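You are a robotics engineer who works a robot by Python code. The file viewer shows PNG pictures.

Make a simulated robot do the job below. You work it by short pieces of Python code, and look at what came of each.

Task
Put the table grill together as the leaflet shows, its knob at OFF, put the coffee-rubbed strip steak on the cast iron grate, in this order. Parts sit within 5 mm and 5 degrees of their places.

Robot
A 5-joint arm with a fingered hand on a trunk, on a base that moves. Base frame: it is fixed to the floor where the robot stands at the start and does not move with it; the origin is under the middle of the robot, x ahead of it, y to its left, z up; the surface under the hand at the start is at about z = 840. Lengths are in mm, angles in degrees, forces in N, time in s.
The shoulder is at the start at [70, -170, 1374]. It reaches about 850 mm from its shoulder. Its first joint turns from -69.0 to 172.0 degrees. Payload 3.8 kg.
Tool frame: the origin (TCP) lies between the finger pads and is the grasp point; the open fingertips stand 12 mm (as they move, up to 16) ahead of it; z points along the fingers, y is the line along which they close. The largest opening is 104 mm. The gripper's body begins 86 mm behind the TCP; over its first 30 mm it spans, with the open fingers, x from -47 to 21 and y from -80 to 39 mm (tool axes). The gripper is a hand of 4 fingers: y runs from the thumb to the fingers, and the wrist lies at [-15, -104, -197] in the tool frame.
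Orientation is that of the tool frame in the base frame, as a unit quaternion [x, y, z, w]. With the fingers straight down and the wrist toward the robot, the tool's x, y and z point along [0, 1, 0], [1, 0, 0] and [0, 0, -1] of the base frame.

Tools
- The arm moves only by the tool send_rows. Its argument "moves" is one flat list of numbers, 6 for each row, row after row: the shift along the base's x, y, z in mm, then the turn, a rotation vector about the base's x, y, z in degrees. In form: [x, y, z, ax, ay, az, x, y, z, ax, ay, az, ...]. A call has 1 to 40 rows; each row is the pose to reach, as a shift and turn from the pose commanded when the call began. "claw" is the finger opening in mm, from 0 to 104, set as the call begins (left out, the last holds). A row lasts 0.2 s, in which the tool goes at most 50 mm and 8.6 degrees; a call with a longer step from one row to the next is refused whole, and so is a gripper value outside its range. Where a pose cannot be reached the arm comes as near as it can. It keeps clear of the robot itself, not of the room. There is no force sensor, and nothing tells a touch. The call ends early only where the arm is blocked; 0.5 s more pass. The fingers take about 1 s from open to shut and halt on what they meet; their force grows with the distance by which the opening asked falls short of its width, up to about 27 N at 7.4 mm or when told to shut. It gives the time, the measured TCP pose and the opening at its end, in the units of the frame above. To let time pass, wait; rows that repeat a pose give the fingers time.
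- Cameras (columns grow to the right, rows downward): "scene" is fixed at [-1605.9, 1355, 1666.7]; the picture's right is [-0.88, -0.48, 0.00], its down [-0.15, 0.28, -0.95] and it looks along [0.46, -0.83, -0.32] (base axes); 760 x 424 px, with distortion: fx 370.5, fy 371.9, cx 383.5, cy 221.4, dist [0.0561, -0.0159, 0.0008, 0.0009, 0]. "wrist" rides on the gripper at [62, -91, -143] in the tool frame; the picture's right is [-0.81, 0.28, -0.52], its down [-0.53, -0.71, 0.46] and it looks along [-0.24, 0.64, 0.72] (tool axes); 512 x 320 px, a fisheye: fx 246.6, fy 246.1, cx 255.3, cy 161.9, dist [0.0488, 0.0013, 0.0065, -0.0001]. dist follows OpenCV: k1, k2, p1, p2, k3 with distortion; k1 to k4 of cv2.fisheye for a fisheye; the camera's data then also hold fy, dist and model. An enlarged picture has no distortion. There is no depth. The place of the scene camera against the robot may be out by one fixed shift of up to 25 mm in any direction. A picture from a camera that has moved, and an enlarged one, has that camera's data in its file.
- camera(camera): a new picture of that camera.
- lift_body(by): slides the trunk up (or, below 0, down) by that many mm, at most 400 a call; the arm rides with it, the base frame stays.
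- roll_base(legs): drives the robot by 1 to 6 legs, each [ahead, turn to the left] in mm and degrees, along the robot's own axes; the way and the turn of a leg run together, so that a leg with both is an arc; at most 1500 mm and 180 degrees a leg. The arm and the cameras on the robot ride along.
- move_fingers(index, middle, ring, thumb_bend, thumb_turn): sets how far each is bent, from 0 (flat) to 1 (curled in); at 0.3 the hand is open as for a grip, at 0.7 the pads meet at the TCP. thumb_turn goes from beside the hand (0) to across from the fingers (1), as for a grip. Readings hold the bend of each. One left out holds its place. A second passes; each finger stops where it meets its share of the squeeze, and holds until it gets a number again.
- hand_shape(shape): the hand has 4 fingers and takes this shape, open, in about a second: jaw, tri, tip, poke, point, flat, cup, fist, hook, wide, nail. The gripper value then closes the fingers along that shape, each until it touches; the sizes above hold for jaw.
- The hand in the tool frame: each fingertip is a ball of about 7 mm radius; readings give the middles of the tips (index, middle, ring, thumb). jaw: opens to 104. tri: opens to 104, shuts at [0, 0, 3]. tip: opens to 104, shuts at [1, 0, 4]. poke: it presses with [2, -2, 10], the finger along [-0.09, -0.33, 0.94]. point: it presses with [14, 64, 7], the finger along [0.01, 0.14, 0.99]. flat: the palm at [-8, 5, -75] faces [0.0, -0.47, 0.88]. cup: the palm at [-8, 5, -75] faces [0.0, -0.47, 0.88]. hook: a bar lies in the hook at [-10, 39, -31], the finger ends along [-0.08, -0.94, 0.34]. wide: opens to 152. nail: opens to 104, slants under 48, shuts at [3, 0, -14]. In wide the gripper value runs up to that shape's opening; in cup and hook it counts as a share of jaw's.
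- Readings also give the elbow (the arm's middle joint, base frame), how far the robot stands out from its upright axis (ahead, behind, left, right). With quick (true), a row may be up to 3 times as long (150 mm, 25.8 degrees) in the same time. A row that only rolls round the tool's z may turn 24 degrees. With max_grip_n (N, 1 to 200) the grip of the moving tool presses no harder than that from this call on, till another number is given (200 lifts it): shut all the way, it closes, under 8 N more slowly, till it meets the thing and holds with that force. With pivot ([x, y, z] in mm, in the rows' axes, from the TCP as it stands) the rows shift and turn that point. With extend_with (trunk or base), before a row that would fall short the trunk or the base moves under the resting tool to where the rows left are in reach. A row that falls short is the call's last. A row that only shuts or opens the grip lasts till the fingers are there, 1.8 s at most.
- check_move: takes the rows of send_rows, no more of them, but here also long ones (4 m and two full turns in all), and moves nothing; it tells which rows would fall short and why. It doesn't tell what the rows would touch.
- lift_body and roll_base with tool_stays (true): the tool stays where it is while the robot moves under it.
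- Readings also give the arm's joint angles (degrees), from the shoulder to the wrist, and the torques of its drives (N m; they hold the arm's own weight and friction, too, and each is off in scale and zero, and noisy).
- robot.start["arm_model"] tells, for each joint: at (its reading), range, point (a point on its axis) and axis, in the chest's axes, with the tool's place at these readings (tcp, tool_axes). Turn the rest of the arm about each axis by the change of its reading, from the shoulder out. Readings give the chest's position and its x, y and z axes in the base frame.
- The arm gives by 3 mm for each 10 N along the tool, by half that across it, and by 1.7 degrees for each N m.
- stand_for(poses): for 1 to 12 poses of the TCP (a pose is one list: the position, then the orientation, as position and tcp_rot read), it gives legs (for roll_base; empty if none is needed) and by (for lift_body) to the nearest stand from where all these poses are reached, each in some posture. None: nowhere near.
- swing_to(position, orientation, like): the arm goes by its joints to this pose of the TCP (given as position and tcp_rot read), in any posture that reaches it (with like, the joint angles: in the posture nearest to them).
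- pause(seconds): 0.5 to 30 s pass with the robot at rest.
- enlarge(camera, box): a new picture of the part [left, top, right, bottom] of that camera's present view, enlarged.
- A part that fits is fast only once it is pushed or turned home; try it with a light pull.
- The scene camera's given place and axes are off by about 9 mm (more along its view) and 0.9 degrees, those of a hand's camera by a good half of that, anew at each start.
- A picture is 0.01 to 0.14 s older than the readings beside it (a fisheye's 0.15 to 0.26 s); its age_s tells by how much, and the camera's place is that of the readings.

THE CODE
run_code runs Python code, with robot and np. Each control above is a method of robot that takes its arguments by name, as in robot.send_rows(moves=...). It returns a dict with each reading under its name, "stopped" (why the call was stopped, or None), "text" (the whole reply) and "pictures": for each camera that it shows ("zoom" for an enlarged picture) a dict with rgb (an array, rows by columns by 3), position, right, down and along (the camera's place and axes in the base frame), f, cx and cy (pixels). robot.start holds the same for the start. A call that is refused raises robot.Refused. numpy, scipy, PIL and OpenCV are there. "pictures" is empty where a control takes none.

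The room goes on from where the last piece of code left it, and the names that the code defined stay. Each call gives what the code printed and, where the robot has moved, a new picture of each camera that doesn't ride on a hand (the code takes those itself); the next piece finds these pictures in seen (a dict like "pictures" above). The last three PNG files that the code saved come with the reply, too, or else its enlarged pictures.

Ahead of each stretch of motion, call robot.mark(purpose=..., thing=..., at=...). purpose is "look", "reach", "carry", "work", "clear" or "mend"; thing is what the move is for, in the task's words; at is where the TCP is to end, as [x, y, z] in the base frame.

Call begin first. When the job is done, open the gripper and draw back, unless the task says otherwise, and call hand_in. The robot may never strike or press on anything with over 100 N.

Request:
begin()

```text
The code runs in /workdir/runs/start0.
time_s: 0.0
position: [482.4, -365.6, 1028.1]
tcp_rot: [0.707, 0.707, 0.0, 0.0]
width: 103.7
shape: jaw
bend: [0.3, 0.3, 0.3, 0.3, 0.97]
fingertips: [[6.3, 57.8, 2.9], [-11.6, 58.3, 3.8], [-28.2, 59.2, 0.1], [0.6, -59.1, 2.5]]
joint angles: [-53.0, 126.6, 0.0, 111.6, 0.0, -21.6, 126.6]
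joint torques: [12.42, 5.09, -1.33, -0.55, 0.06, -0.24, 0.12]
elbow: [252.1, -441.4, 1474.5]
trunk travel left (down, up): [-827.0, 113.0]
robot x, y, heading: [1.2, -0.6, -0.1]
stands out: [559.0, 272.0, 309.0, 518.0]
chest position: [-0.8, -0.1, 1374.8]
chest axes: [[1.0, 0.0, -0.0001], [0.0, 1.0, 0.0003], [0.0001, -0.0003, 1.0]]
at 0 s; pictures: scene
```

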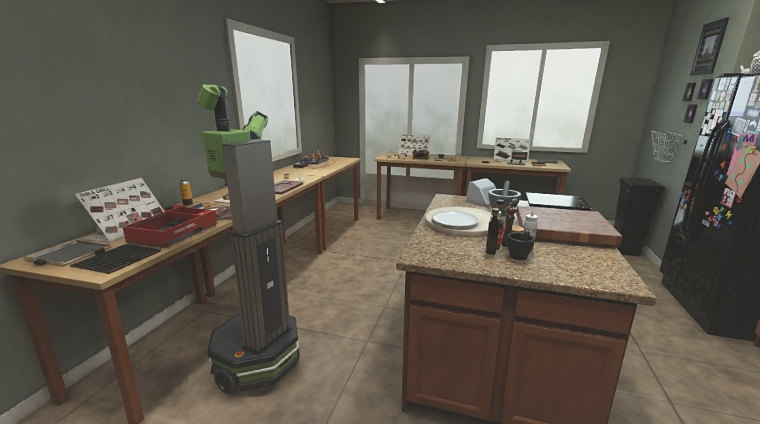

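```python
from PIL import Image
import json
def save(p,name):
    Image.fromarray(np.asarray(p['rgb']).astype('uint8')).save(name)
r=robot.enlarge(camera='scene',box=[60,165,190,250]); save(r['pictures']['zoom'],'a.png')
print({k:(v if k!='rgb' else v.shape) for k,v in r['pictures']['zoom'].items()})
r=robot.enlarge(camera='scene',box=[0,180,260,310]); save(r['pictures']['zoom'],'b.png')
r=robot.camera(camera='wrist'); save(r['pictures']['wrist'],'c.png')
print({k:(v if k!='rgb' else v.shape) for k,v in r['pictures']['wrist'].items()})
print({k:v for k,v in robot.start.items() if k!='pictures'})
```

```text
{'position': array([-1605.9,  1355. ,  1666.7]), 'right': array([-0.8766, -0.4812,  0.    ]), 'down': array([-0.1519,  0.2767, -0.9489]), 'along': array([ 0.4566, -0.8318, -0.3157]), 'f': 1869.9, 'cx': 1654.7, 'cy': 280.1, 'age_s': 0.054, 'rgb': (422, 760, 3)}
{'position': array([ 391.3, -304.6, 1171.5]), 'right': array([ 0.2761, -0.81  ,  0.5174]), 'down': array([-0.7132, -0.5335, -0.4547]), 'along': array([ 0.6443, -0.2433, -0.7249]), 'f': 246.6, 'cx': 255.3, 'cy': 161.9, 'fy': 246.1, 'dist': array([ 0.0488,  0.0013,  0.0065, -0.0001]), 'model': 'fisheye', 'age_s': 0.228, 'rgb': (320, 512, 3)}
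{'stopped': None, 'text': 'time_s: 0.0\nposition: [482.4, -365.6, 1028.1]\ntcp_rot: [0.707, 0.707, 0.0, 0.0]\nwidth: 103.7\nshape: jaw\nbend: [0.3, 0.3, 0.3, 0.3, 0.97]\nfingertips: [[6.3, 57.8, 2.9], [-11.6, 58.3, 3.8], [-28.2, 59.2, 0.1], [0.6, -59.1, 2.5]]\njoint angles: [-53.0, 126.6, 0.0, 111.6, 0.0, -21.6, 126.6]\njoint torques: [12.42, 5.09, -1.33, -0.55, 0.06, -0.24, 0.12]\nelbow: [252.1, -441.4, 1474.5]\ntrunk travel left (down, up): [-827.0, 113.0]\nrobot x, y, heading: [1.2, -0.6, -0.1]\nstands out: [559.0, 272.0, 309.0, 518.0]\nchest position: [-0.8, -0.1, 1374.8]\nchest axes: [[1.0, 0.0, -0.0001], [0.0, 1.0, 0.0003], [0.0001, -0.0003, 1.0]]', 'time_s': 0.0, 'position': [482.4, -365.6, 1028.1], 'tcp_rot': [0.707, 0.707, 0.0, 0.0], 'width': 103.7, 'shape': 'jaw', 'bend': [0.3, 0.3, 0.3, 0.3, 0.97], 'fingertips': [[6.3, 57.8, 2.9], [-11.6, 58.3, 3.8], [-28.2, 59.2, 0.1], [0.6, -59.1, 2.5]], 'joint angles': [-53.0, 126.6, 0.0, 111.6, 0.0, -21.6, 126.6], 'joint torques': [12.42, 5.09, -1.33, -0.55, 0.06, -0.24, 0.12], 'elbow': [252.1, -441.4, 1474.5], 'trunk travel left (down, up)': [-827.0, 113.0], 'robot x, y, heading': [1.2, -0.6, -0.1], 'stands out': [559.0, 272.0, 309.0, 518.0], 'chest position': [-0.8, -0.1, 1374.8], 'chest axes': [[1.0, 0.0, -0.0001], [0.0, 1.0, 0.0003], [0.0001, -0.0003, 1.0]], 'arm_model': {'at': [-53.0, 126.64, 0.0, 111.56, 0.0, -21.56, 126.64], 'range': [[-66.0, 170.0], [-23.0, 147.0], [0.0, 0.0], [2.0, 144.0], [0.0, 0.0], [-115.0, 115.0], [-172.0, 172.0]], 'point': [[69.9, -100.1, 0.1], [69.9, -169.2, 0.1], [118.5, -251.0, 36.7], [249.6, -441.7, 98.5], [304.2, -437.0, 20.3], [378.3, -380.2, -148.3], [411.4, -380.3, -192.2]], 'axis': [[0.0, -1.0, 0.0003], [-0.6019, 0.0002, 0.7986], [0.0, 0.0, 0.0], [0.6408, 0.5969, 0.4828], [0.0, 0.0,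 0.0], [0.6408, 0.5969, 0.4828], [0.6019, -0.0002, -0.7986]], 'slides': [False, False, False, False, False, False, False], 'tcp': [482.8, -365.3, -345.5], 'tool_axes': [[0.0, 1.0, -0.0002], [1.0, 0.0, 0.0001], [0.0001, -0.0002, -1.0]]}}
at 0 s; pictures: a.png, b.png, c.png
```

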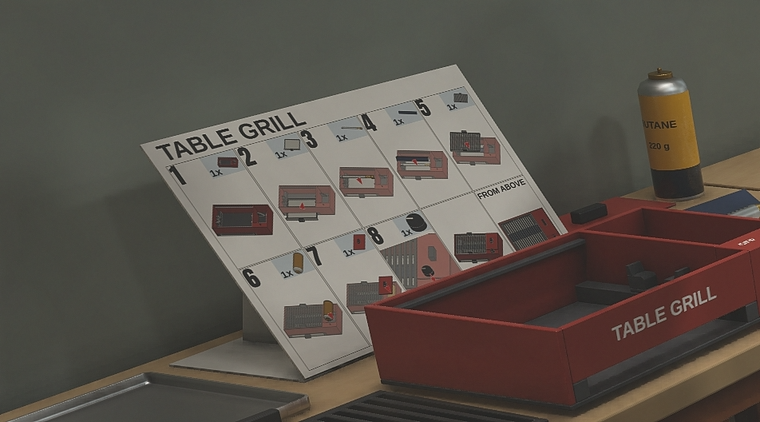

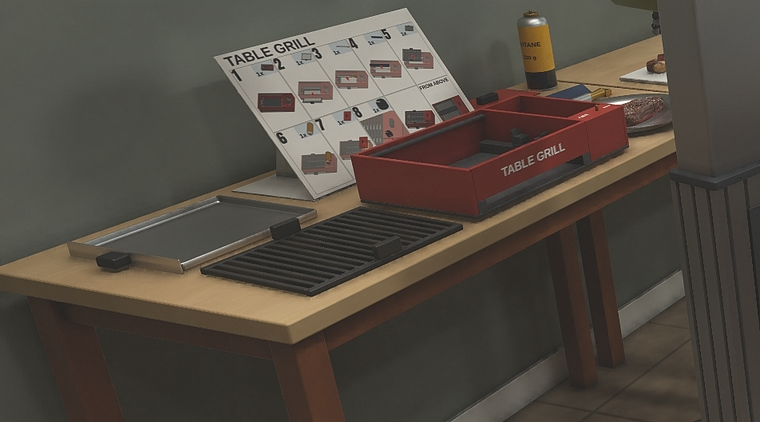

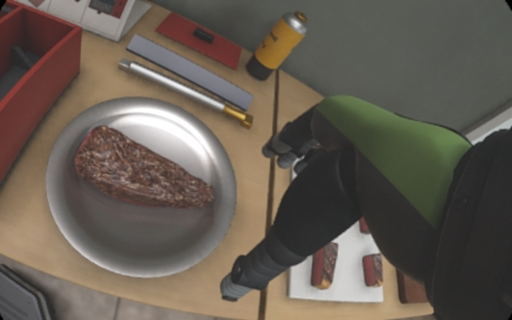

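```python
import cv2
def big(p,name,s=2):
    im=np.asarray(p['rgb']).astype('uint8')
    im=cv2.resize(im,None,fx=s,fy=s,interpolation=cv2.INTER_CUBIC)
    Image.fromarray(im).save(name)
r=robot.enlarge(camera='scene',box=[72,172,168,246]); L=r['pictures']['zoom']; big(L,'a.png')
print({k:(v if k!='rgb' else v.shape) for k,v in r['pictures']['zoom'].items()})
r=robot.enlarge(camera='scene',box=[115,175,245,250]); big(r['pictures']['zoom'],'b.png')
r=robot.enlarge(camera='scene',box=[15,222,165,290]); big(r['pictures']['zoom'],'c.png')
```

```text
{'position': array([-1605.9,  1355. ,  1666.7]), 'right': array([-0.8766, -0.4812,  0.    ]), 'down': array([-0.1519,  0.2767, -0.9489]), 'along': array([ 0.4566, -0.8318, -0.3157]), 'f': 2152.3, 'cx': 1876.0, 'cy': 281.7, 'age_s': 0.054, 'rgb': (422, 760, 3)}
at 0 s; pictures: a.png, b.png, c.png
```

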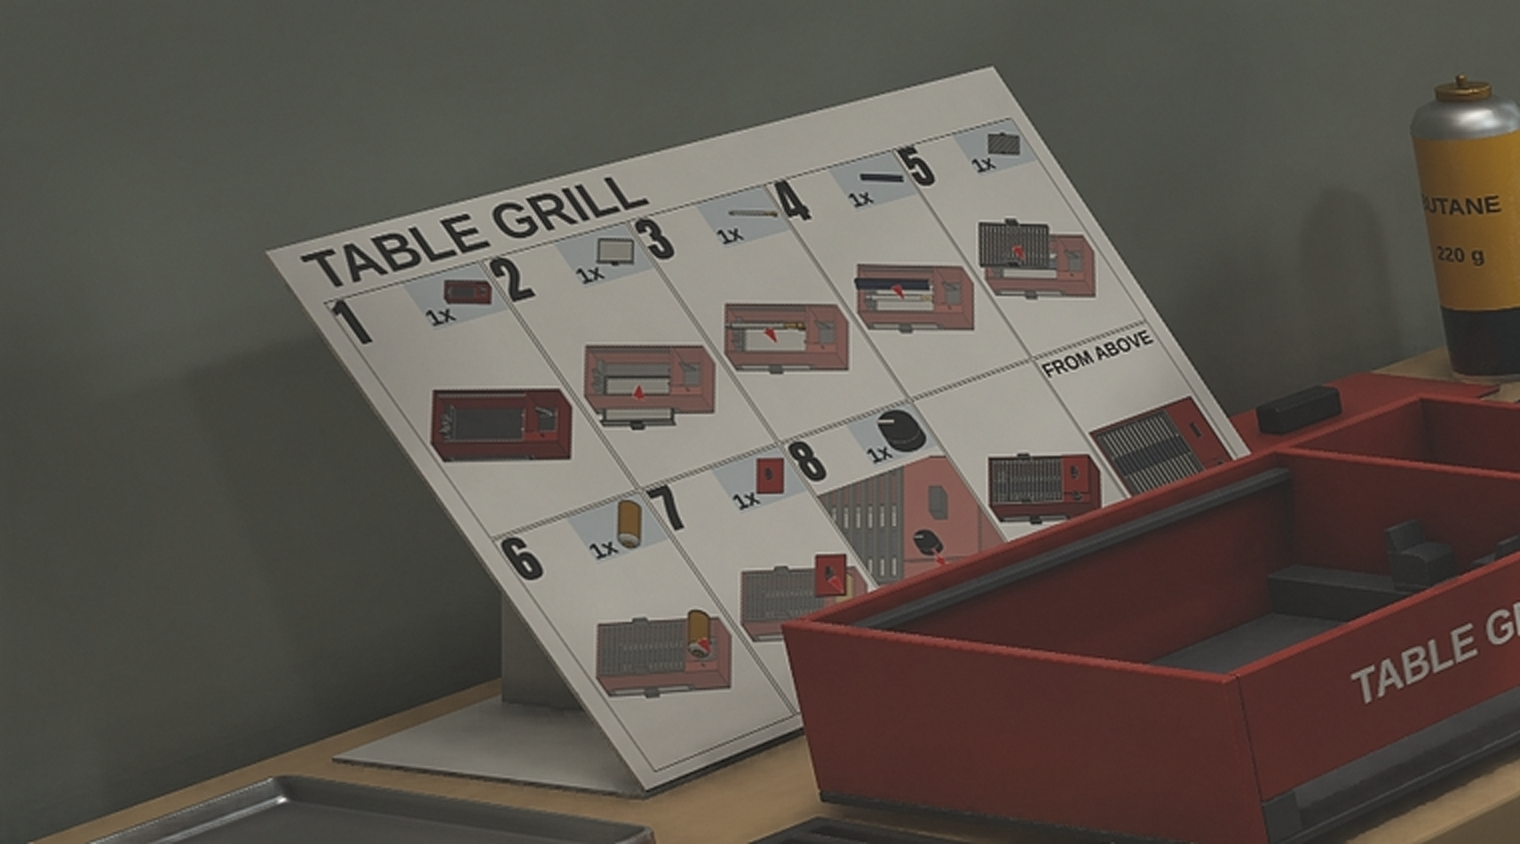

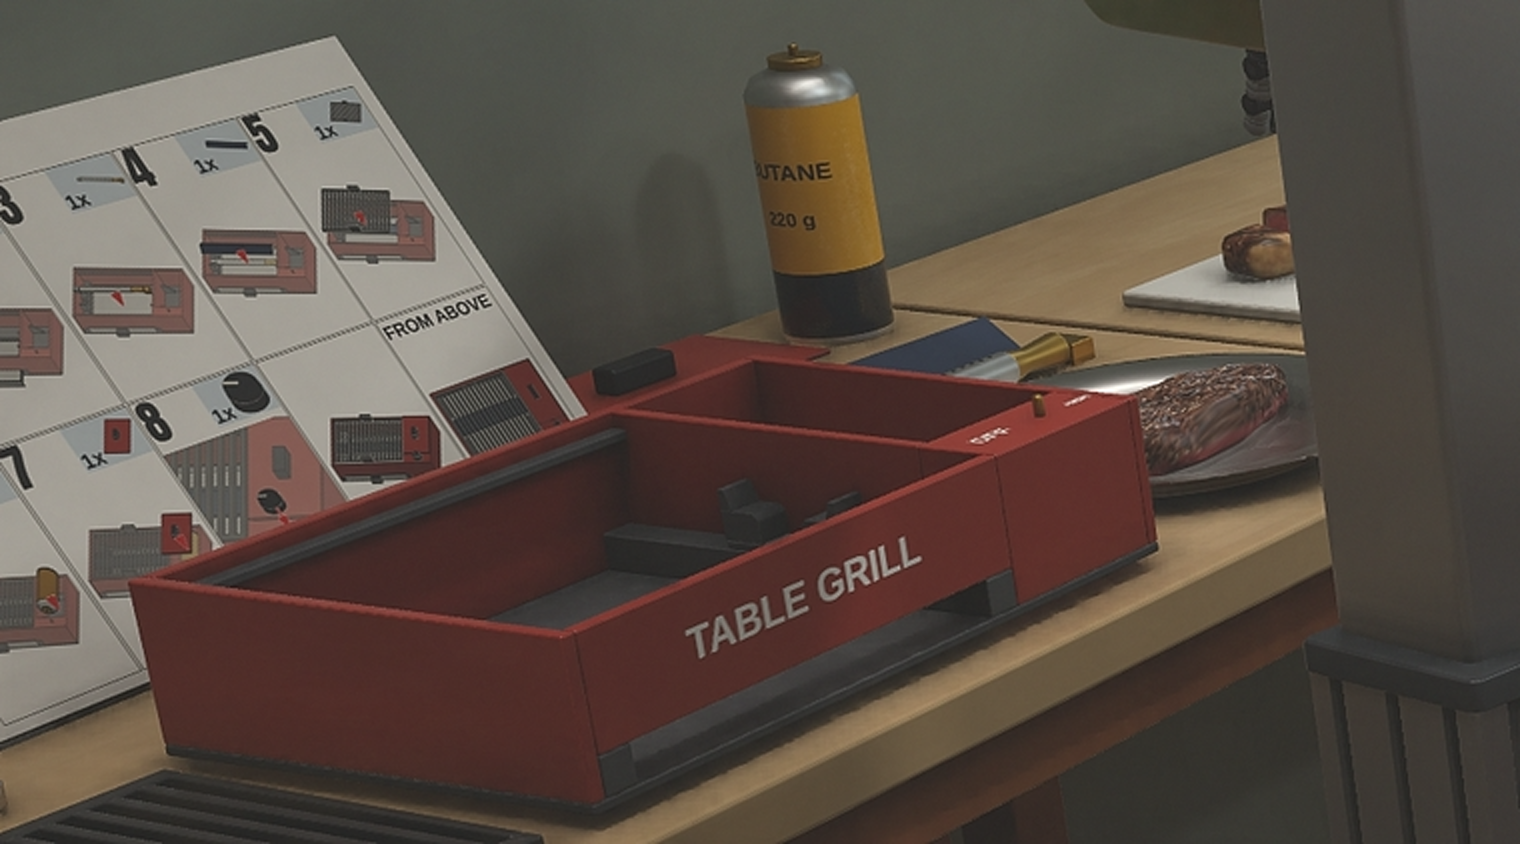

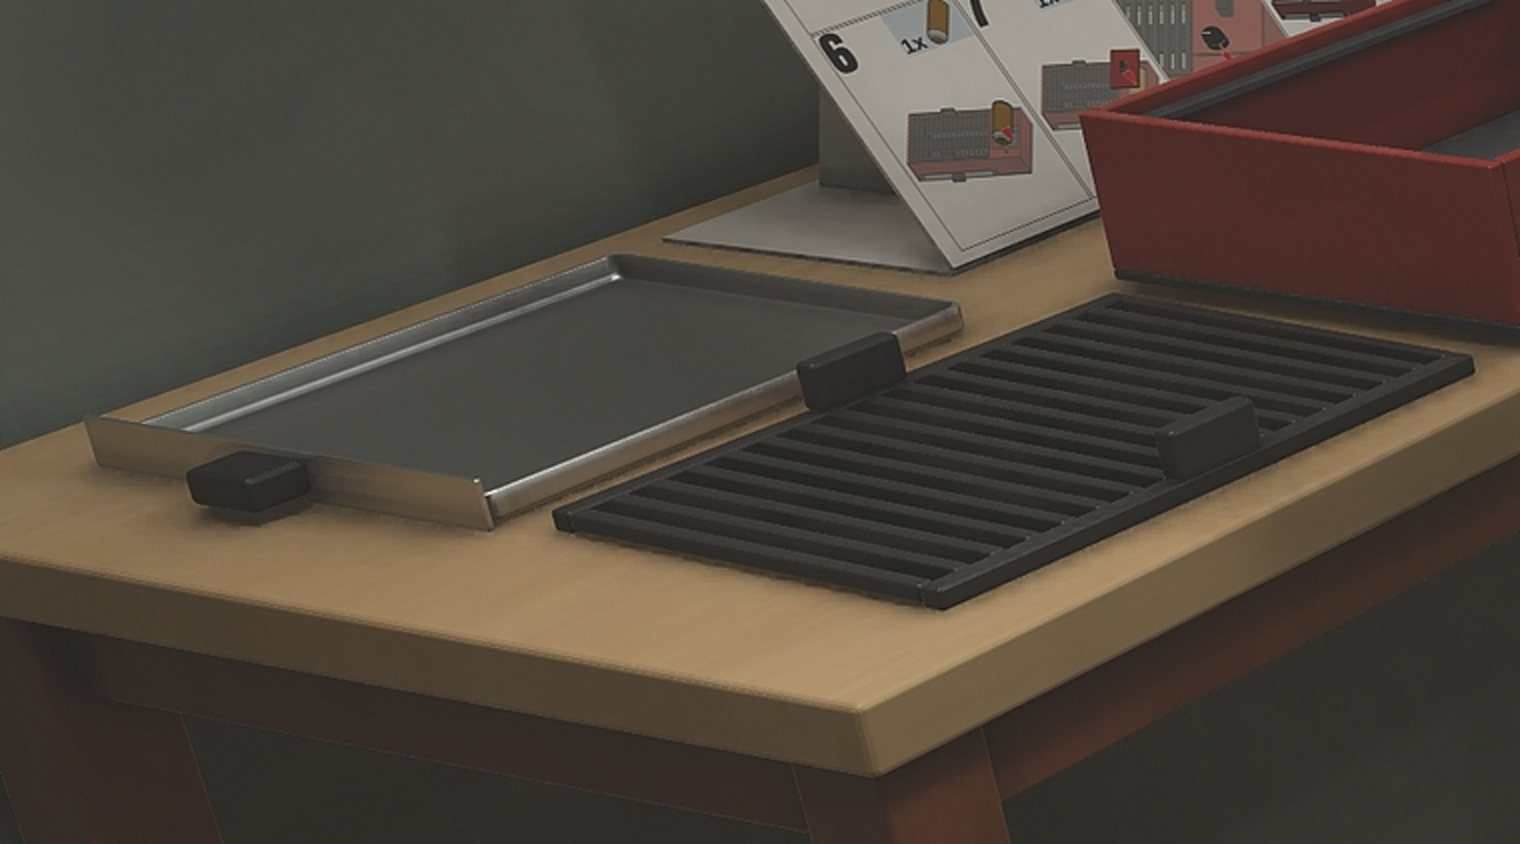

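```python
from scipy.spatial.transform import Rotation as Rot
def ray(p,u,v):
    x=(u-p['cx'])/p['f']; y=(v-p['cy'])/p.get('fy',p['f'])
    if 'dist' in p and p.get('dist') is not None:
        K=np.array([[p['f'],0,p['cx']],[0,p.get('fy',p['f']),p['cy']],[0,0,1.]])
        pt=np.array([[[u,v]]],float)
        if p.get('model')=='fisheye':
            x,y=cv2.fisheye.undistortPoints(pt,K,np.array(p['dist'],float))[0,0]
        else:
            x,y=cv2.undistortPoints(pt,K,np.array(p['dist'],float))[0,0]
    d=np.array(p['right'])*x+np.array(p['down'])*y+np.array(p['along'])
    return np.array(p['position'],float),d/np.linalg.norm(d)
def onz(p,u,v,z):
    o,d=ray(p,u,v); return o+d*(z-o[2])/d[2]
def proj(p,P):
    P=np.atleast_2d(np.array(P,float))-np.array(p['position'])
    c=np.stack([P@np.array(p['right']),P@np.array(p['down']),P@np.array(p['along'])],1)
    K=np.array([[p['f'],0,p['cx']],[0,p.get('fy',p['f']),p['cy']],[0,0,1.]])
    if p.get('dist') is not None:
        if p.get('model')=='fisheye':
            r=np.hypot(c[:,0],c[:,1]); th=np.arctan2(r,c[:,2]); k=p['dist']
            td=th*(1+k[0]*th**2+k[1]*th**4+k[2]*th**6+k[3]*th**8)
            s=td/np.maximum(r,1e-9)
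            return np.stack([K[0,0]*c[:,0]*s+K[0,2],K[1,1]*c[:,1]*s+K[1,2]],1)
        return cv2.projectPoints(c.reshape(-1,1,3),np.zeros(3),np.zeros(3),K,np.array(p['dist'],float))[0][:,0]
    return np.stack([K[0,0]*c[:,0]/c[:,2]+K[0,2],K[1,1]*c[:,1]/c[:,2]+K[1,2]],1)
def tri(obs):
    A=np.zeros((3,3));b=np.zeros(3)
    for p,u,v in obs:
        o,d=ray(p,u,v); M=np.eye(3)-np.outer(d,d); A+=M;b+=M@o
    X=np.linalg.solve(A,b)
    return X,[float(np.linalg.norm(np.cross(X-ray(p,u,v)[0],ray(p,u,v)[1]))) for p,u,v in obs]
np.set_printoptions(precision=1,suppress=True,linewidth=160)
def zoom(cam,box):
    return robot.enlarge(camera=cam,box=box)['pictures']['zoom']
S_tray=zoom('scene',[15,222,165,290]); S_body=zoom('scene',[115,175,245,250])
W0=robot.camera(camera='wrist')['pictures']['wrist']
for n,(u,v) in dict(tray_bl=(97,466),tray_fl=(490,528),tray_fr=(962,330),grate_bl=(556,530),grate_fl=(942,610),grate_fr=(1475,372),table_c=(865,712),body_bl=(1115,278),leaf=(953,272)).items():
    print(n,onz(S_tray,u/2,v/2,840))
for n,(u,v) in dict(body_bl=(168,755),body_fl=(600,810),body_fr=(1158,552),can=(838,335)).items():
    print(n,onz(S_body,u/2,v/2,840))
Wz1=zoom('wrist',[100,0,320,140]); big(Wz1,'a.png')
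big(W0,'b.png',3)
Wz2=zoom('wrist',[0,0,200,130]); big(Wz2,'c.png')
print(Wz1['rgb'].shape)
```

```text
tray_bl [921.9 647.4 840. ]
tray_fl [663.3 588.5 840. ]
tray_fr [735.2 340.2 840. ]
grate_bl [632.7 574.3 840. ]
grate_fl [375.1 531.7 840. ]
grate_fr [433.4 241.4 840. ]
table_c [296.  602.7 840. ]
body_bl [742.8 256.6 840. ]
leaf [832.7 295.5 840. ]
body_bl [739.7 257.5 840. ]
body_fl [463.6 193.8 840. ]
body_fr [ 562.8 -222.6  840. ]
can [1175.6 -437.3  840. ]
(512, 512, 3)
at 0 s; pictures: a.png, b.png, c.png
```

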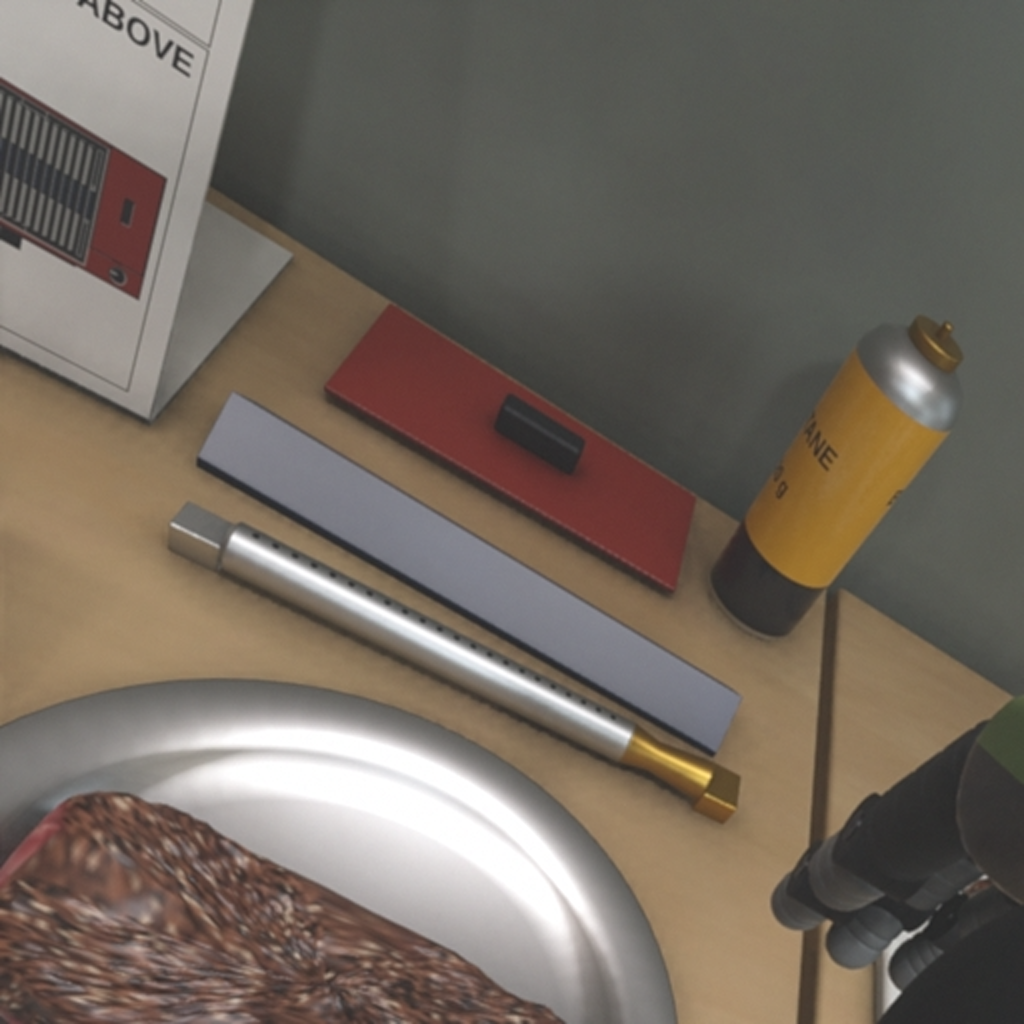

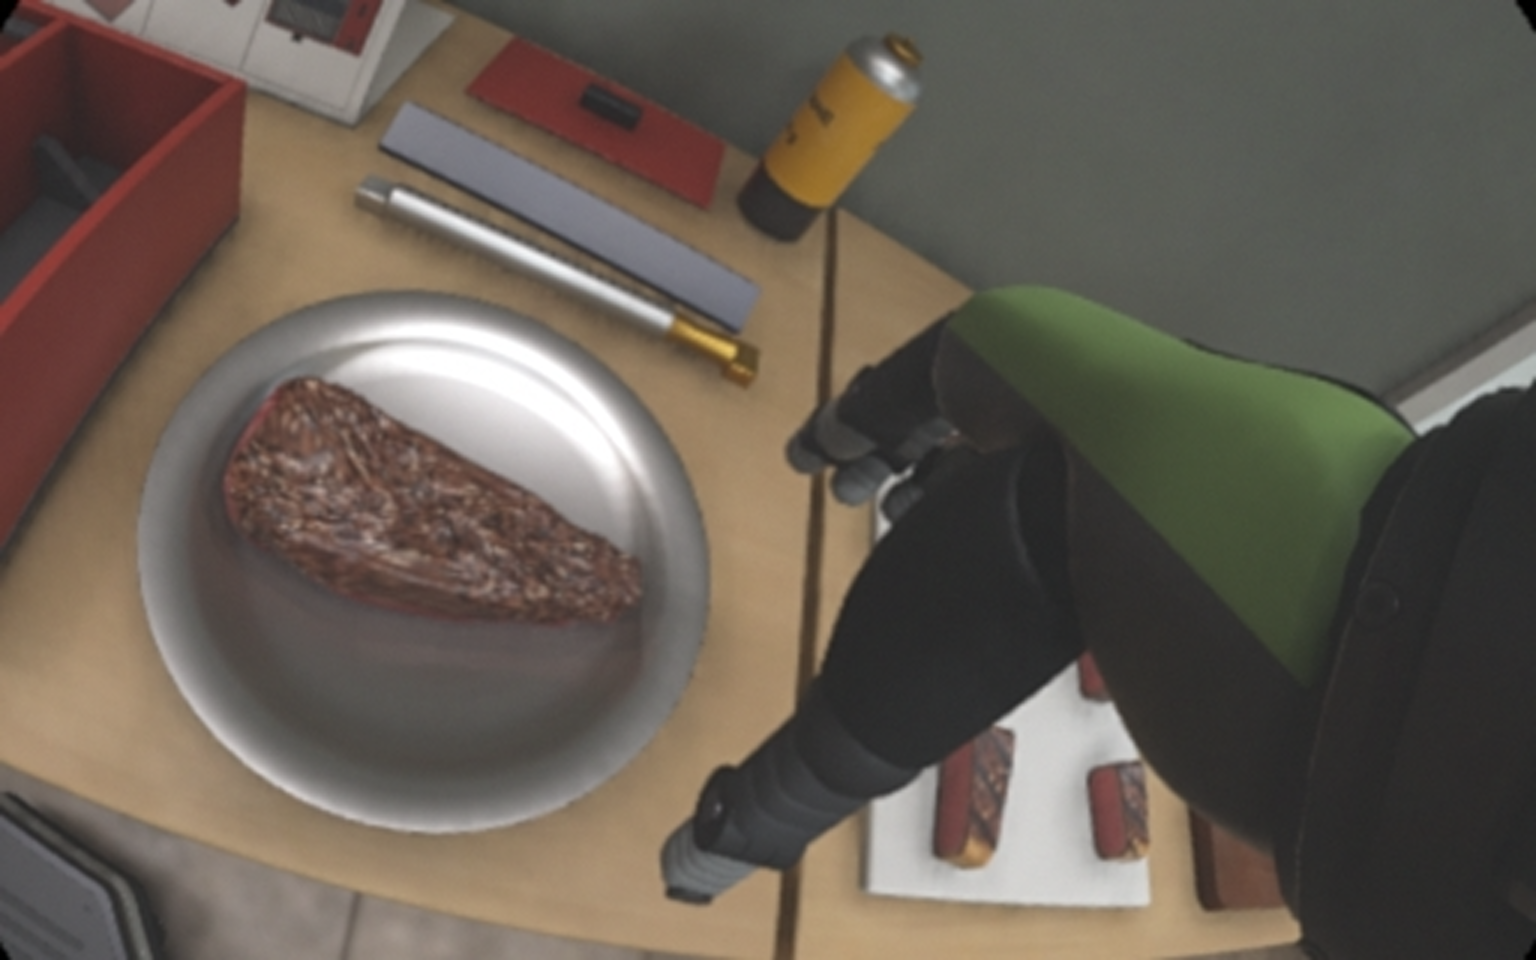

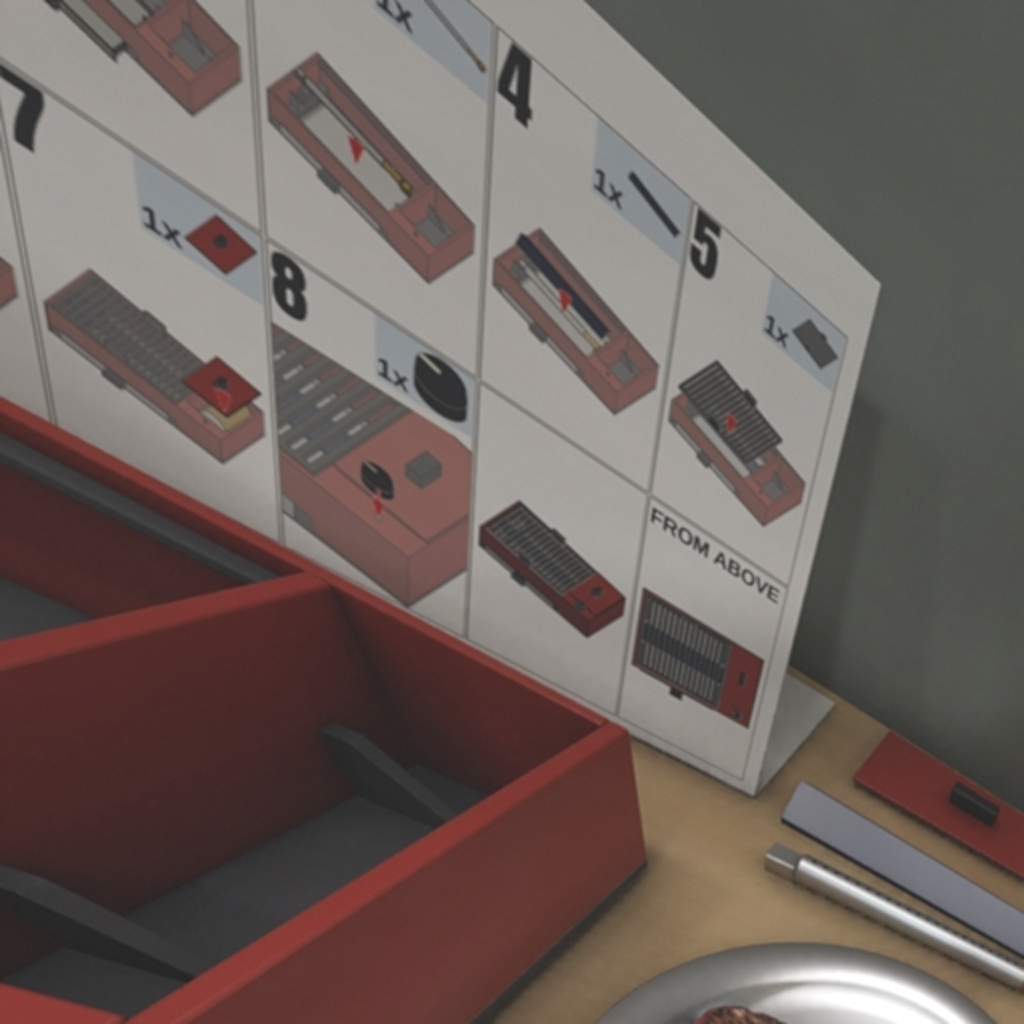

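```python
Wz3=zoom('wrist',[0,60,250,310]); big(Wz3,'a.png')
Wz4=zoom('wrist',[280,150,500,320]); big(Wz4,'b.png')
z=zoom('scene',[260,140,380,210]); big(z,'c.png')
```

```text
at 0 s; pictures: a.png, b.png, c.png
```

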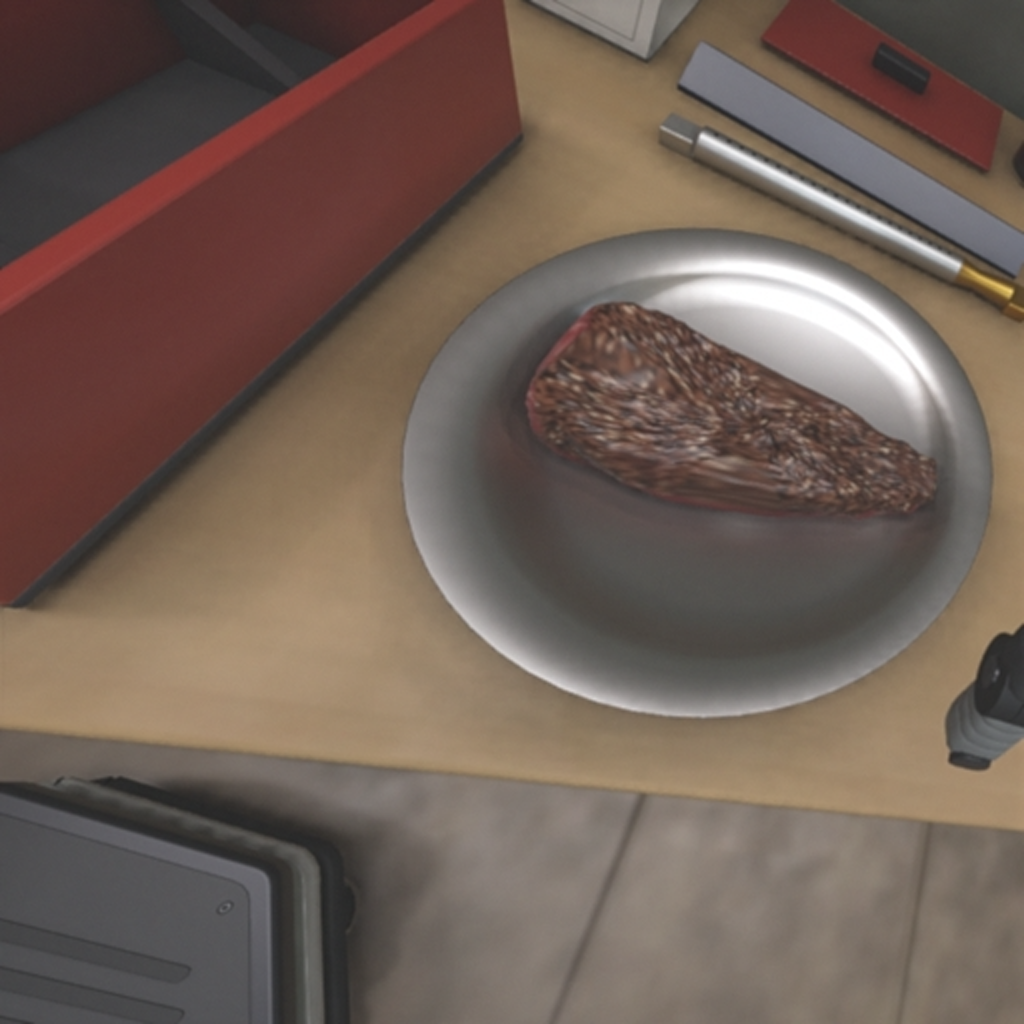

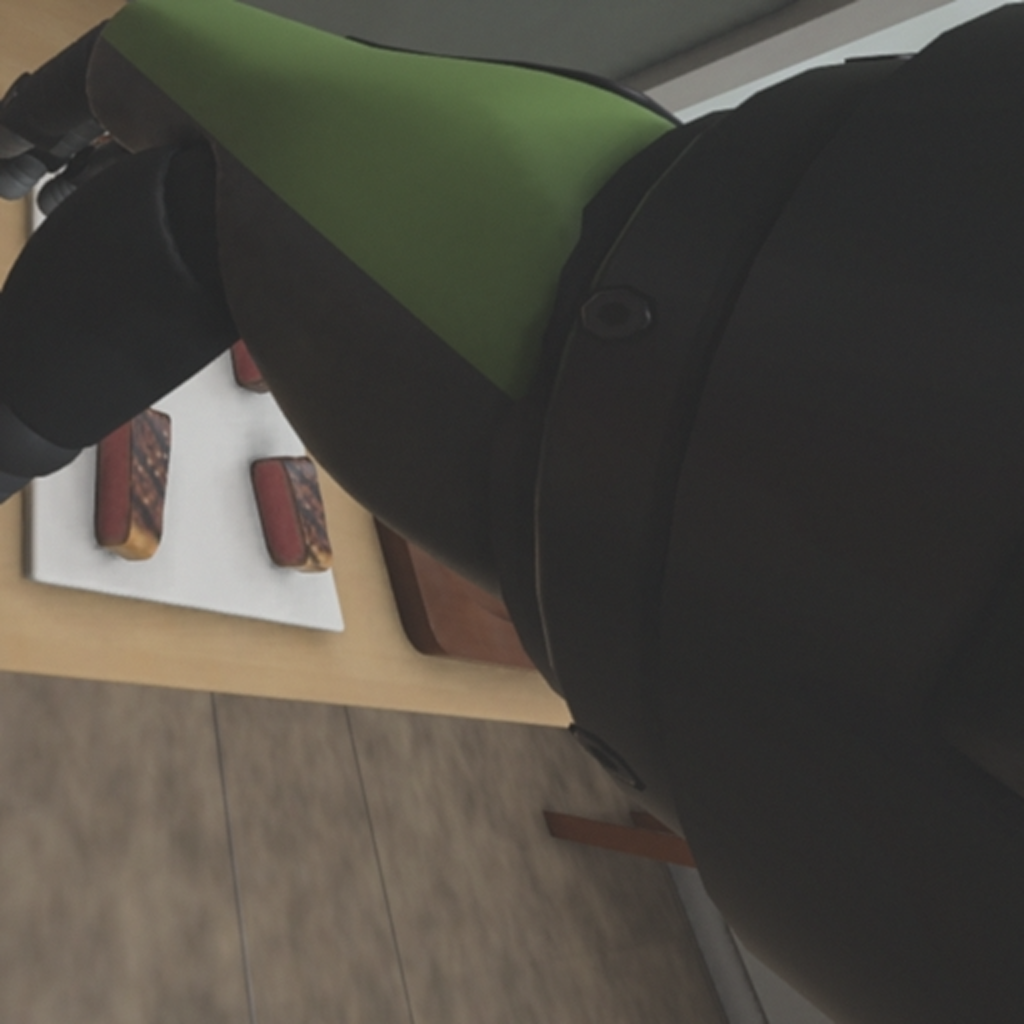

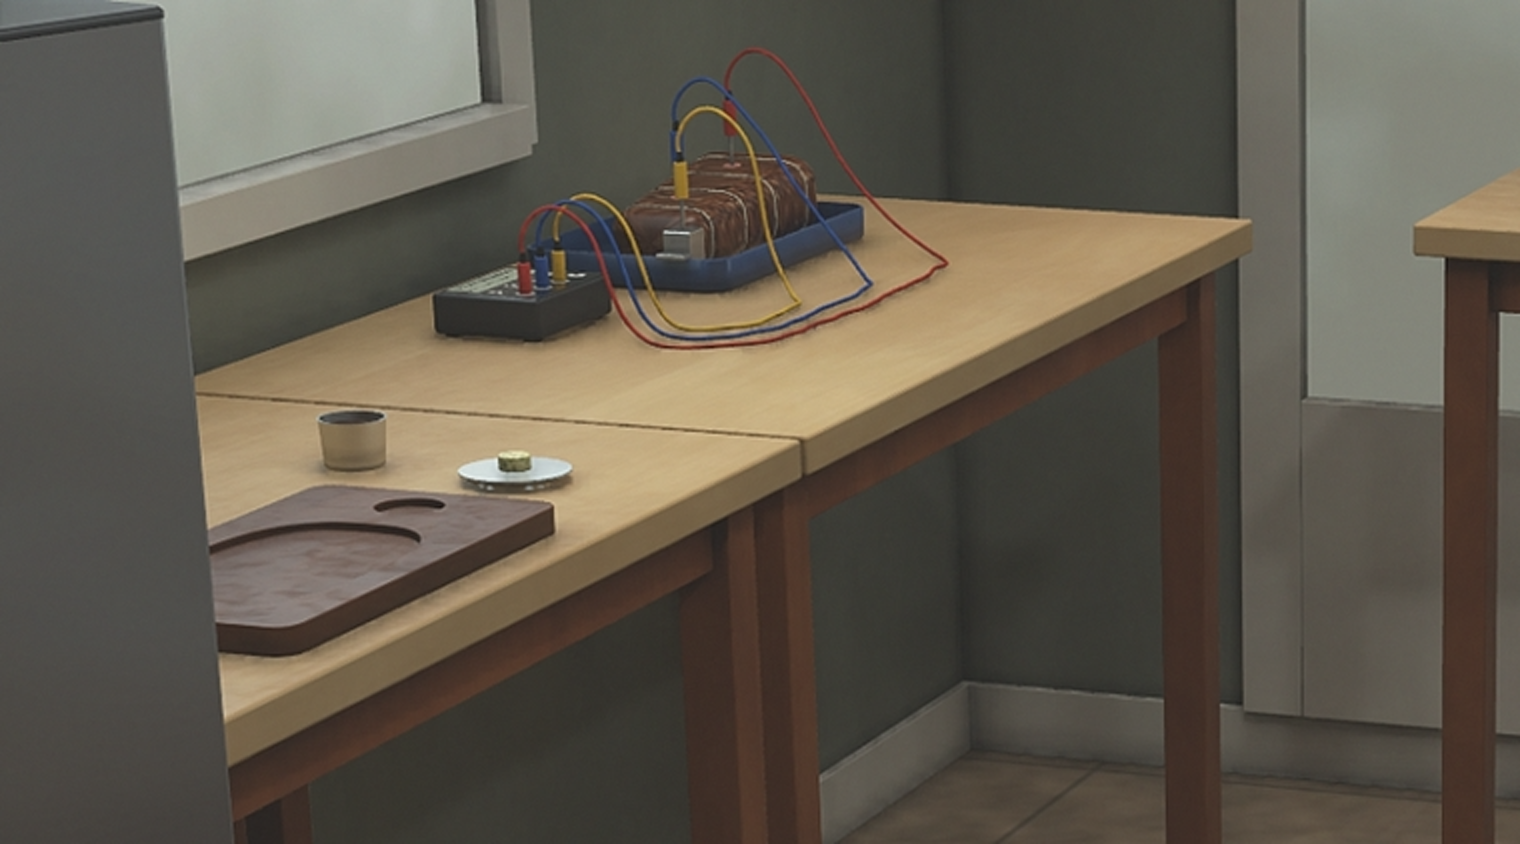

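```python
def P(p,u,v,z,s=2): return onz(p,(u+.5)/s-.5,(v+.5)/s-.5,z)
for n,(u,v,z) in dict(body_fr=(15,606,840),body_br=(523,138,840),edge1=(0,730,840),edge2=(1020,828,840),leaf_r=(648,60,840),plate_l=(403,470,860),plate_r=(992,470,860),plate_t=(700,228,860),plate_b=(700,716,860)).items():
    print(n,P(Wz3,u,v,z))
for n,(u,v,z) in dict(leaf_r=(150,420,840),leafb=(293,258,840),cov1=(326,390,843),cov2=(390,305,843),cov3=(696,498,843),cov4=(675,590,843),tent1=(197,464,840),tent2=(714,755,840),b1=(168,548,840),b2=(724,822,840),tabcorner=(828,590,840),can=(755,595,840)).items():
    print(n,P(Wz1,u,v,z))
def T(obs,s=2): return tri([(p,(u+.5)/s-.5,(v+.5)/s-.5) for p,u,v in obs])
print('can tip',T([(Wz1,948,325),(S_body,793,45)]))
print('body br top',T([(Wz2,625,730),(S_body,755,360)]))
print('leaf tr',T([(Wz2,880,283),(S_body,335,36)]))
print('burner end',T([(Wz1,740,776),(S_body,1092,337)]))
print('cover corner',T([(Wz1,675,590),(S_body,830,350)]))
print('body fr bottom',T([(Wz3,15,606),(S_body,1158,552)]))
```

```text
body_fr [ 375.8 -123.   840. ]
body_br [637.1 -65.8 840. ]
edge1 [ 349.1 -149.5  840. ]
edge2 [ 428.2 -492.9  840. ]
leaf_r [752.2 -57.1 840. ]
plate_l [ 452.7 -172.7  860. ]
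plate_r [ 596.8 -397.8  860. ]
plate_t [ 635.5 -172.6  860. ]
plate_b [ 417.1 -320.8  860. ]
leaf_r [752.1 -56.4 840. ]
leafb [933.3  -9.8 840. ]
cov1 [846.2 -84.1 843. ]
cov2 [952.5 -59.1 843. ]
cov3 [ 998.8 -263.8  843. ]
cov4 [ 894.4 -287.7  843. ]
tent1 [745.8 -83.2 840. ]
tent2 [ 791.  -356.8  840. ]
b1 [ 692.4 -107.5  840. ]
b2 [ 750.  -378.4  840. ]
tabcorner [1018.9 -375.4  840. ]
can [ 951.8 -331.6  840. ]
can tip (array([ 997. , -332. , 1055.6]), [34.4397562065174, 34.43975620651757])
body br top (array([642.8, -61.8, 966.4]), [31.89792598458554, 31.897925984585637])
leaf tr (array([ 929.7,   -4.5, 1131.6]), [30.330399946417522, 30.33039994641743])
burner end (array([ 739.7, -350.5,  907.4]), [24.39742163644703, 24.39742163644703])
cover corner (array([ 893.4, -273.8,  883. ]), [35.965972302903445, 35.965972302903566])
body fr bottom (array([ 393.7, -128.2,  890. ]), [25.118784113728754, 25.11878411372886])
at 0 s; pictures: none, as the robot has not moved
```

```python
AM=robot.start['arm_model']
at=np.array(AM['at']); pts=np.array(AM['point']); axs=np.array(AM['axis']); rng=np.array(AM['range'])
tcp0=np.array(AM['tcp']); R0=np.array(AM['tool_axes']).T
JI=[0,1,3,5,6]
def fk_chest(q):
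    R=np.eye(3); t=np.zeros(3); out=[]
    for i in range(7):
        out.append(R@pts[i]+t)
        if i in JI:
            a=axs[i]/np.linalg.norm(axs[i])
            Ri=Rot.from_rotvec(a*np.radians(q[i]-at[i])).as_matrix()
            t=R@(pts[i]-Ri@pts[i])+t; R=R@Ri
    return R@tcp0+t,R@R0,out
print(fk_chest(np.zeros(7)))
for mv in ([100,0,0,0,0,0],[0,200,0,0,0,0],[0,400,50,0,0,0],[200,100,-150,0,0,0],[0,0,0,0,0,45],[0,0,0,0,0,-45],[0,0,0,0,0,90],[0,0,0,0,0,-90],[0,0,0,0,-40,0],[0,0,0,0,30,0]):
    r=robot.check_move(moves=mv); print(mv,r['text'])
print(r.keys())
```

```text
(array([  34.7, -154.4, -843.4]), array([[-0. ,  0.8, -0.6],
       [ 1. , -0. , -0. ],
       [-0. , -0.6, -0.8]]), [array([  69.9, -100.1,    0.1]), array([  69.9, -169.2,    0.1]), array([  70. , -169.2, -101.8]), array([  99.6, -169.3, -339.5]), array([  70. , -169.4, -430.3]), array([  70.1, -169.4, -623. ]), array([  70. , -169.4, -678. ])])
[100, 0, 0, 0, 0, 0] would fall short: row 1 (row 1: the arm can't take that pose from this posture; short by 96.0 mm and 0.0 degrees; no clear posture reaches the last pose from here; it does with the base 100.0 mm ahead and 0.0 to the left; with extend_with the robot looks for a place from which the rows are in reach)
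fingertips at the last pose, as now bent (base frame): [[641.0, -360.0, 1026.0], [642.0, -377.0, 1025.0], [642.0, -394.0, 1029.0], [524.0, -366.0, 1027.0]]
[0, 200, 0, 0, 0, 0] would fall short: row 1 (row 1: the arm can't take that pose from this posture; short by 181.0 mm and 0.0 degrees; no clear posture reaches the last pose from here; it does with the tool turned by [0.0, -30.0, 0.0] degrees about the base axes; with extend_with the robot looks for a place from which the rows are in reach)
fingertips at the last pose, as now bent (base frame): [[541.0, -160.0, 1026.0], [542.0, -177.0, 1025.0], [542.0, -194.0, 1029.0], [424.0, -166.0, 1027.0]]
[0, 400, 50, 0, 0, 0] would fall short: row 1 (row 1: the arm can't take that pose from this posture; short by 370.0 mm and 0.0 degrees; no clear posture reaches the last pose from here; with extend_with the robot looks for a place from which the rows are in reach)
fingertips at the last pose, as now bent (base frame): [[541.0, 40.0, 1076.0], [542.0, 23.0, 1075.0], [542.0, 6.0, 1079.0], [424.0, 34.0, 1077.0]]
[200, 100, -150, 0, 0, 0] would fall short: row 1 (row 1: the arm can't take that pose from this posture; short by 268.0 mm and 0.0 degrees; no clear posture reaches the last pose from here; it does with the tool turned by [-11.0, -11.0, 0.0] degrees about the base axes; with extend_with the robot looks for a place from which the rows are in reach)
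fingertips at the last pose, as now bent (base frame): [[741.0, -260.0, 876.0], [742.0, -277.0, 875.0], [742.0, -294.0, 879.0], [624.0, -266.0, 877.0]]
[0, 0, 0, 0, 0, 45] would fall short: row 1 (row 1: the arm can't take that pose from this posture; short by 1.0 mm and 44.0 degrees; no clear posture reaches the last pose from here; with extend_with the robot looks for a place from which the rows are in reach)
fingertips at the last pose, as now bent (base frame): [[520.0, -320.0, 1026.0], [532.0, -332.0, 1025.0], [544.0, -344.0, 1029.0], [441.0, -407.0, 1027.0]]
[0, 0, 0, 0, 0, -45] would fall short: row 1 (row 1: the arm can't take that pose from this posture; short by 2.0 mm and 44.0 degrees; the last pose is in reach with the trunk moved by 100.0 mm; with extend_with the robot looks for a place from which the rows are in reach)
fingertips at the last pose, as now bent (base frame): [[528.0, -402.0, 1026.0], [517.0, -415.0, 1025.0], [505.0, -427.0, 1029.0], [441.0, -324.0, 1027.0]]
[0, 0, 0, 0, 0, 90] would fall short: row 1 (row 1: the arm can't take that pose from this posture; short by 2.0 mm and 88.0 degrees; the last pose is in reach with the trunk moved by -200.0 mm; with extend_with the robot looks for a place from which the rows are in reach)
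fingertips at the last pose, as now bent (base frame): [[477.0, -308.0, 1026.0], [494.0, -307.0, 1025.0], [511.0, -307.0, 1029.0], [483.0, -425.0, 1027.0]]
[0, 0, 0, 0, 0, -90] would fall short: row 1 (row 1: the arm can't take that pose from this posture; short by 2.0 mm and 88.0 degrees; no clear posture reaches the last pose from here; with extend_with the robot looks for a place from which the rows are in reach)
fingertips at the last pose, as now bent (base frame): [[489.0, -424.0, 1026.0], [472.0, -425.0, 1025.0], [455.0, -425.0, 1029.0], [483.0, -307.0, 1027.0]]
[0, 0, 0, 0, -40, 0] would fall short: row 1 (row 1: the arm can't take that pose from this posture; short by 1.0 mm and 40.0 degrees; no clear posture reaches the last pose from here; it does with the tool turned by [-16.0, 21.0, -14.0] degrees about the base axes; with extend_with the robot looks for a place from which the rows are in reach)
fingertips at the last pose, as now bent (base frame): [[529.0, -360.0, 1064.0], [531.0, -377.0, 1063.0], [528.0, -394.0, 1066.0], [439.0, -366.0, 989.0]]
[0, 0, 0, 0, 30, 0] would fall short: row 1 (row 1: the arm can't take that pose from this posture; short by 1.0 mm and 29.0 degrees; no clear posture reaches the last pose from here; it does with the tool turned by [0.0, -30.0, 0.0] degrees about the base axes; with extend_with the robot looks for a place from which the rows are in reach)
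fingertips at the last pose, as now bent (base frame): [[532.0, -360.0, 997.0], [532.0, -377.0, 996.0], [534.0, -394.0, 999.0], [431.0, -366.0, 1056.0]]
dict_keys(['stopped', 'text', 'would fall short', 'fingertips at the last pose, as now bent (base frame)', 'pictures'])
at 0 s; pictures: scene
```

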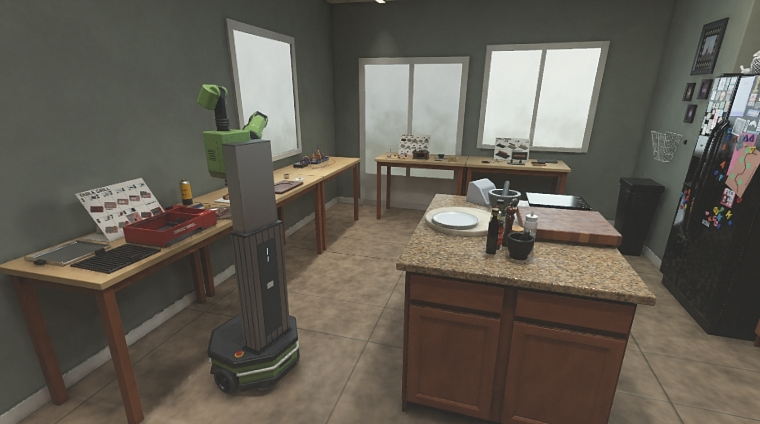

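```python
from scipy.optimize import least_squares, brentq
p0,Rz0,o0=fk_chest(np.zeros(7))
np.set_printoptions(precision=3,suppress=True,linewidth=180)
print(Rz0, p0, Rz0.T@(o0[5]-p0), Rz0.T@np.array([0,0,-1.]))
for i in JI:
    q=np.zeros(7); q[i]=10; R=fk_chest(q)[1]@Rz0.T; print(i,Rot.from_matrix(R).as_rotvec(degrees=True))
np.set_printoptions(precision=1,suppress=True,linewidth=180)
for mv in ([5,0,0,0,0,0],[10,0,0,0,0,0],[-10,0,0,0,0,0],[-20,0,0,0,0,0],[-40,0,0,0,0,0],[0,10,0,0,0,0],[0,-10,0,0,0,0],[0,-30,0,0,0,0],[0,0,10,0,0,0],[0,0,-10,0,0,0],[0,0,-30,0,0,0],[0,0,-50,0,0,0],[0,0,-100,0,0,0],[0,0,30,0,0,0],[0,0,60,0,0,0],[0,0,0,0,0,3],[0,0,0,0,0,-3],[0,0,0,0,0,-10]):
    r=robot.check_move(moves=mv); print(mv,r['text'].split('\n')[0][:260])
```

```text
[[-0.     0.799 -0.602]
 [ 1.    -0.    -0.   ]
 [-0.    -0.602 -0.799]] [  34.75  -154.37  -843.429] [ -15.073 -104.41  -197.26 ] [0.    0.602 0.799]
0 [ -0.    -10.      0.003]
1 [-10.     -0.     -0.001]
3 [  0.001 -10.      0.003]
5 [  0.001 -10.      0.003]
6 [  0.001  -0.003 -10.   ]
[5, 0, 0, 0, 0, 0] every row is in reach
[10, 0, 0, 0, 0, 0] would fall short: row 1 (row 1: the arm can't take that pose from this posture; short by 6.0 mm and 0.0 degrees; no clear posture reaches the last pose from here; it does with the tool turned by [11.0, 11.0, 0.0] degrees about the base axes; with extend_with t
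[-10, 0, 0, 0, 0, 0] would fall short: row 1 (row 1: the arm can't take that pose from this posture; short by 6.0 mm and 0.0 degrees; no clear posture reaches the last pose from here; it does with the tool turned by [-21.0, -21.0, 0.0] degrees about the base axes; with extend_with
[-20, 0, 0, 0, 0, 0] would fall short: row 1 (row 1: the arm can't take that pose from this posture; short by 16.0 mm and 0.0 degrees; no clear posture reaches the last pose from here; it does with the tool turned by [21.0, -21.0, 0.0] degrees about the base axes; with extend_with
[-40, 0, 0, 0, 0, 0] would fall short: row 1 (row 1: the arm can't take that pose from this posture; short by 36.0 mm and 0.0 degrees; no clear posture reaches the last pose from here; with extend_with the robot looks for a place from which the rows are in reach)
[0, 10, 0, 0, 0, 0] every row is in reach
[0, -10, 0, 0, 0, 0] every row is in reach
[0, -30, 0, 0, 0, 0] would fall short: row 1 (row 1: the arm can't take that pose from this posture; short by 20.0 mm and 0.0 degrees; no clear posture reaches the last pose from here; with extend_with the robot looks for a place from which the rows are in reach)
[0, 0, 10, 0, 0, 0] would fall short: row 1 (row 1: the arm can't take that pose from this posture; short by 9.0 mm and 0.0 degrees; no clear posture reaches the last pose from here; with extend_with the robot looks for a place from which the rows are in reach)
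[0, 0, -10, 0, 0, 0] would fall short: row 1 (row 1: the arm can't take that pose from this posture; short by 8.0 mm and 0.0 degrees; no clear posture reaches the last pose from here; it does with the tool turned by [0.0, -30.0, 0.0] degrees about the base axes; with extend_with t
[0, 0, -30, 0, 0, 0] would fall short: row 1 (row 1: the arm can't take that pose from this posture; short by 28.0 mm and 0.0 degrees; no clear posture reaches the last pose from here; it does with the tool turned by [-21.0, -21.0, 0.0] degrees about the base axes; with extend_wit
[0, 0, -50, 0, 0, 0] would fall short: row 1 (row 1: the arm can't take that pose from this posture; short by 48.0 mm and 0.0 degrees; the last pose is in reach with the trunk moved by -50.0 mm; with extend_with the robot looks for a place from which the rows are in reach)
[0, 0, -100, 0, 0, 0] would fall short: row 1 (row 1: the arm can't take that pose from this posture; short by 98.0 mm and 0.0 degrees; the last pose is in reach with the trunk moved by -100.0 mm; with extend_with the robot looks for a place from which the rows are in reach)
[0, 0, 30, 0, 0, 0] would fall short: row 1 (row 1: the arm can't take that pose from this posture; short by 29.0 mm and 0.0 degrees; no clear posture reaches the last pose from here; it does with the tool turned by [21.0, 21.0, 0.0] degrees about the base axes; with extend_with 
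[0, 0, 60, 0, 0, 0] would fall short: row 1 (row 1: the arm can't take that pose from this posture; short by 59.0 mm and 0.0 degrees; no clear posture reaches the last pose from here; it does with the base -100.0 mm ahead and 0.0 to the left; it does with the tool turned by [30.0
[0, 0, 0, 0, 0, 3] every row is in reach
[0, 0, 0, 0, 0, -3] every row is in reach
[0, 0, 0, 0, 0, -10] would fall short: row 1 (row 1: the arm can't take that pose from this posture; short by 3.0 mm and 7.0 degrees; no clear posture reaches the last pose from here; it does with the tool turned by [-12.0, -9.0, 0.0] degrees about the base axes; with extend_with
at 0 s; pictures: scene
```

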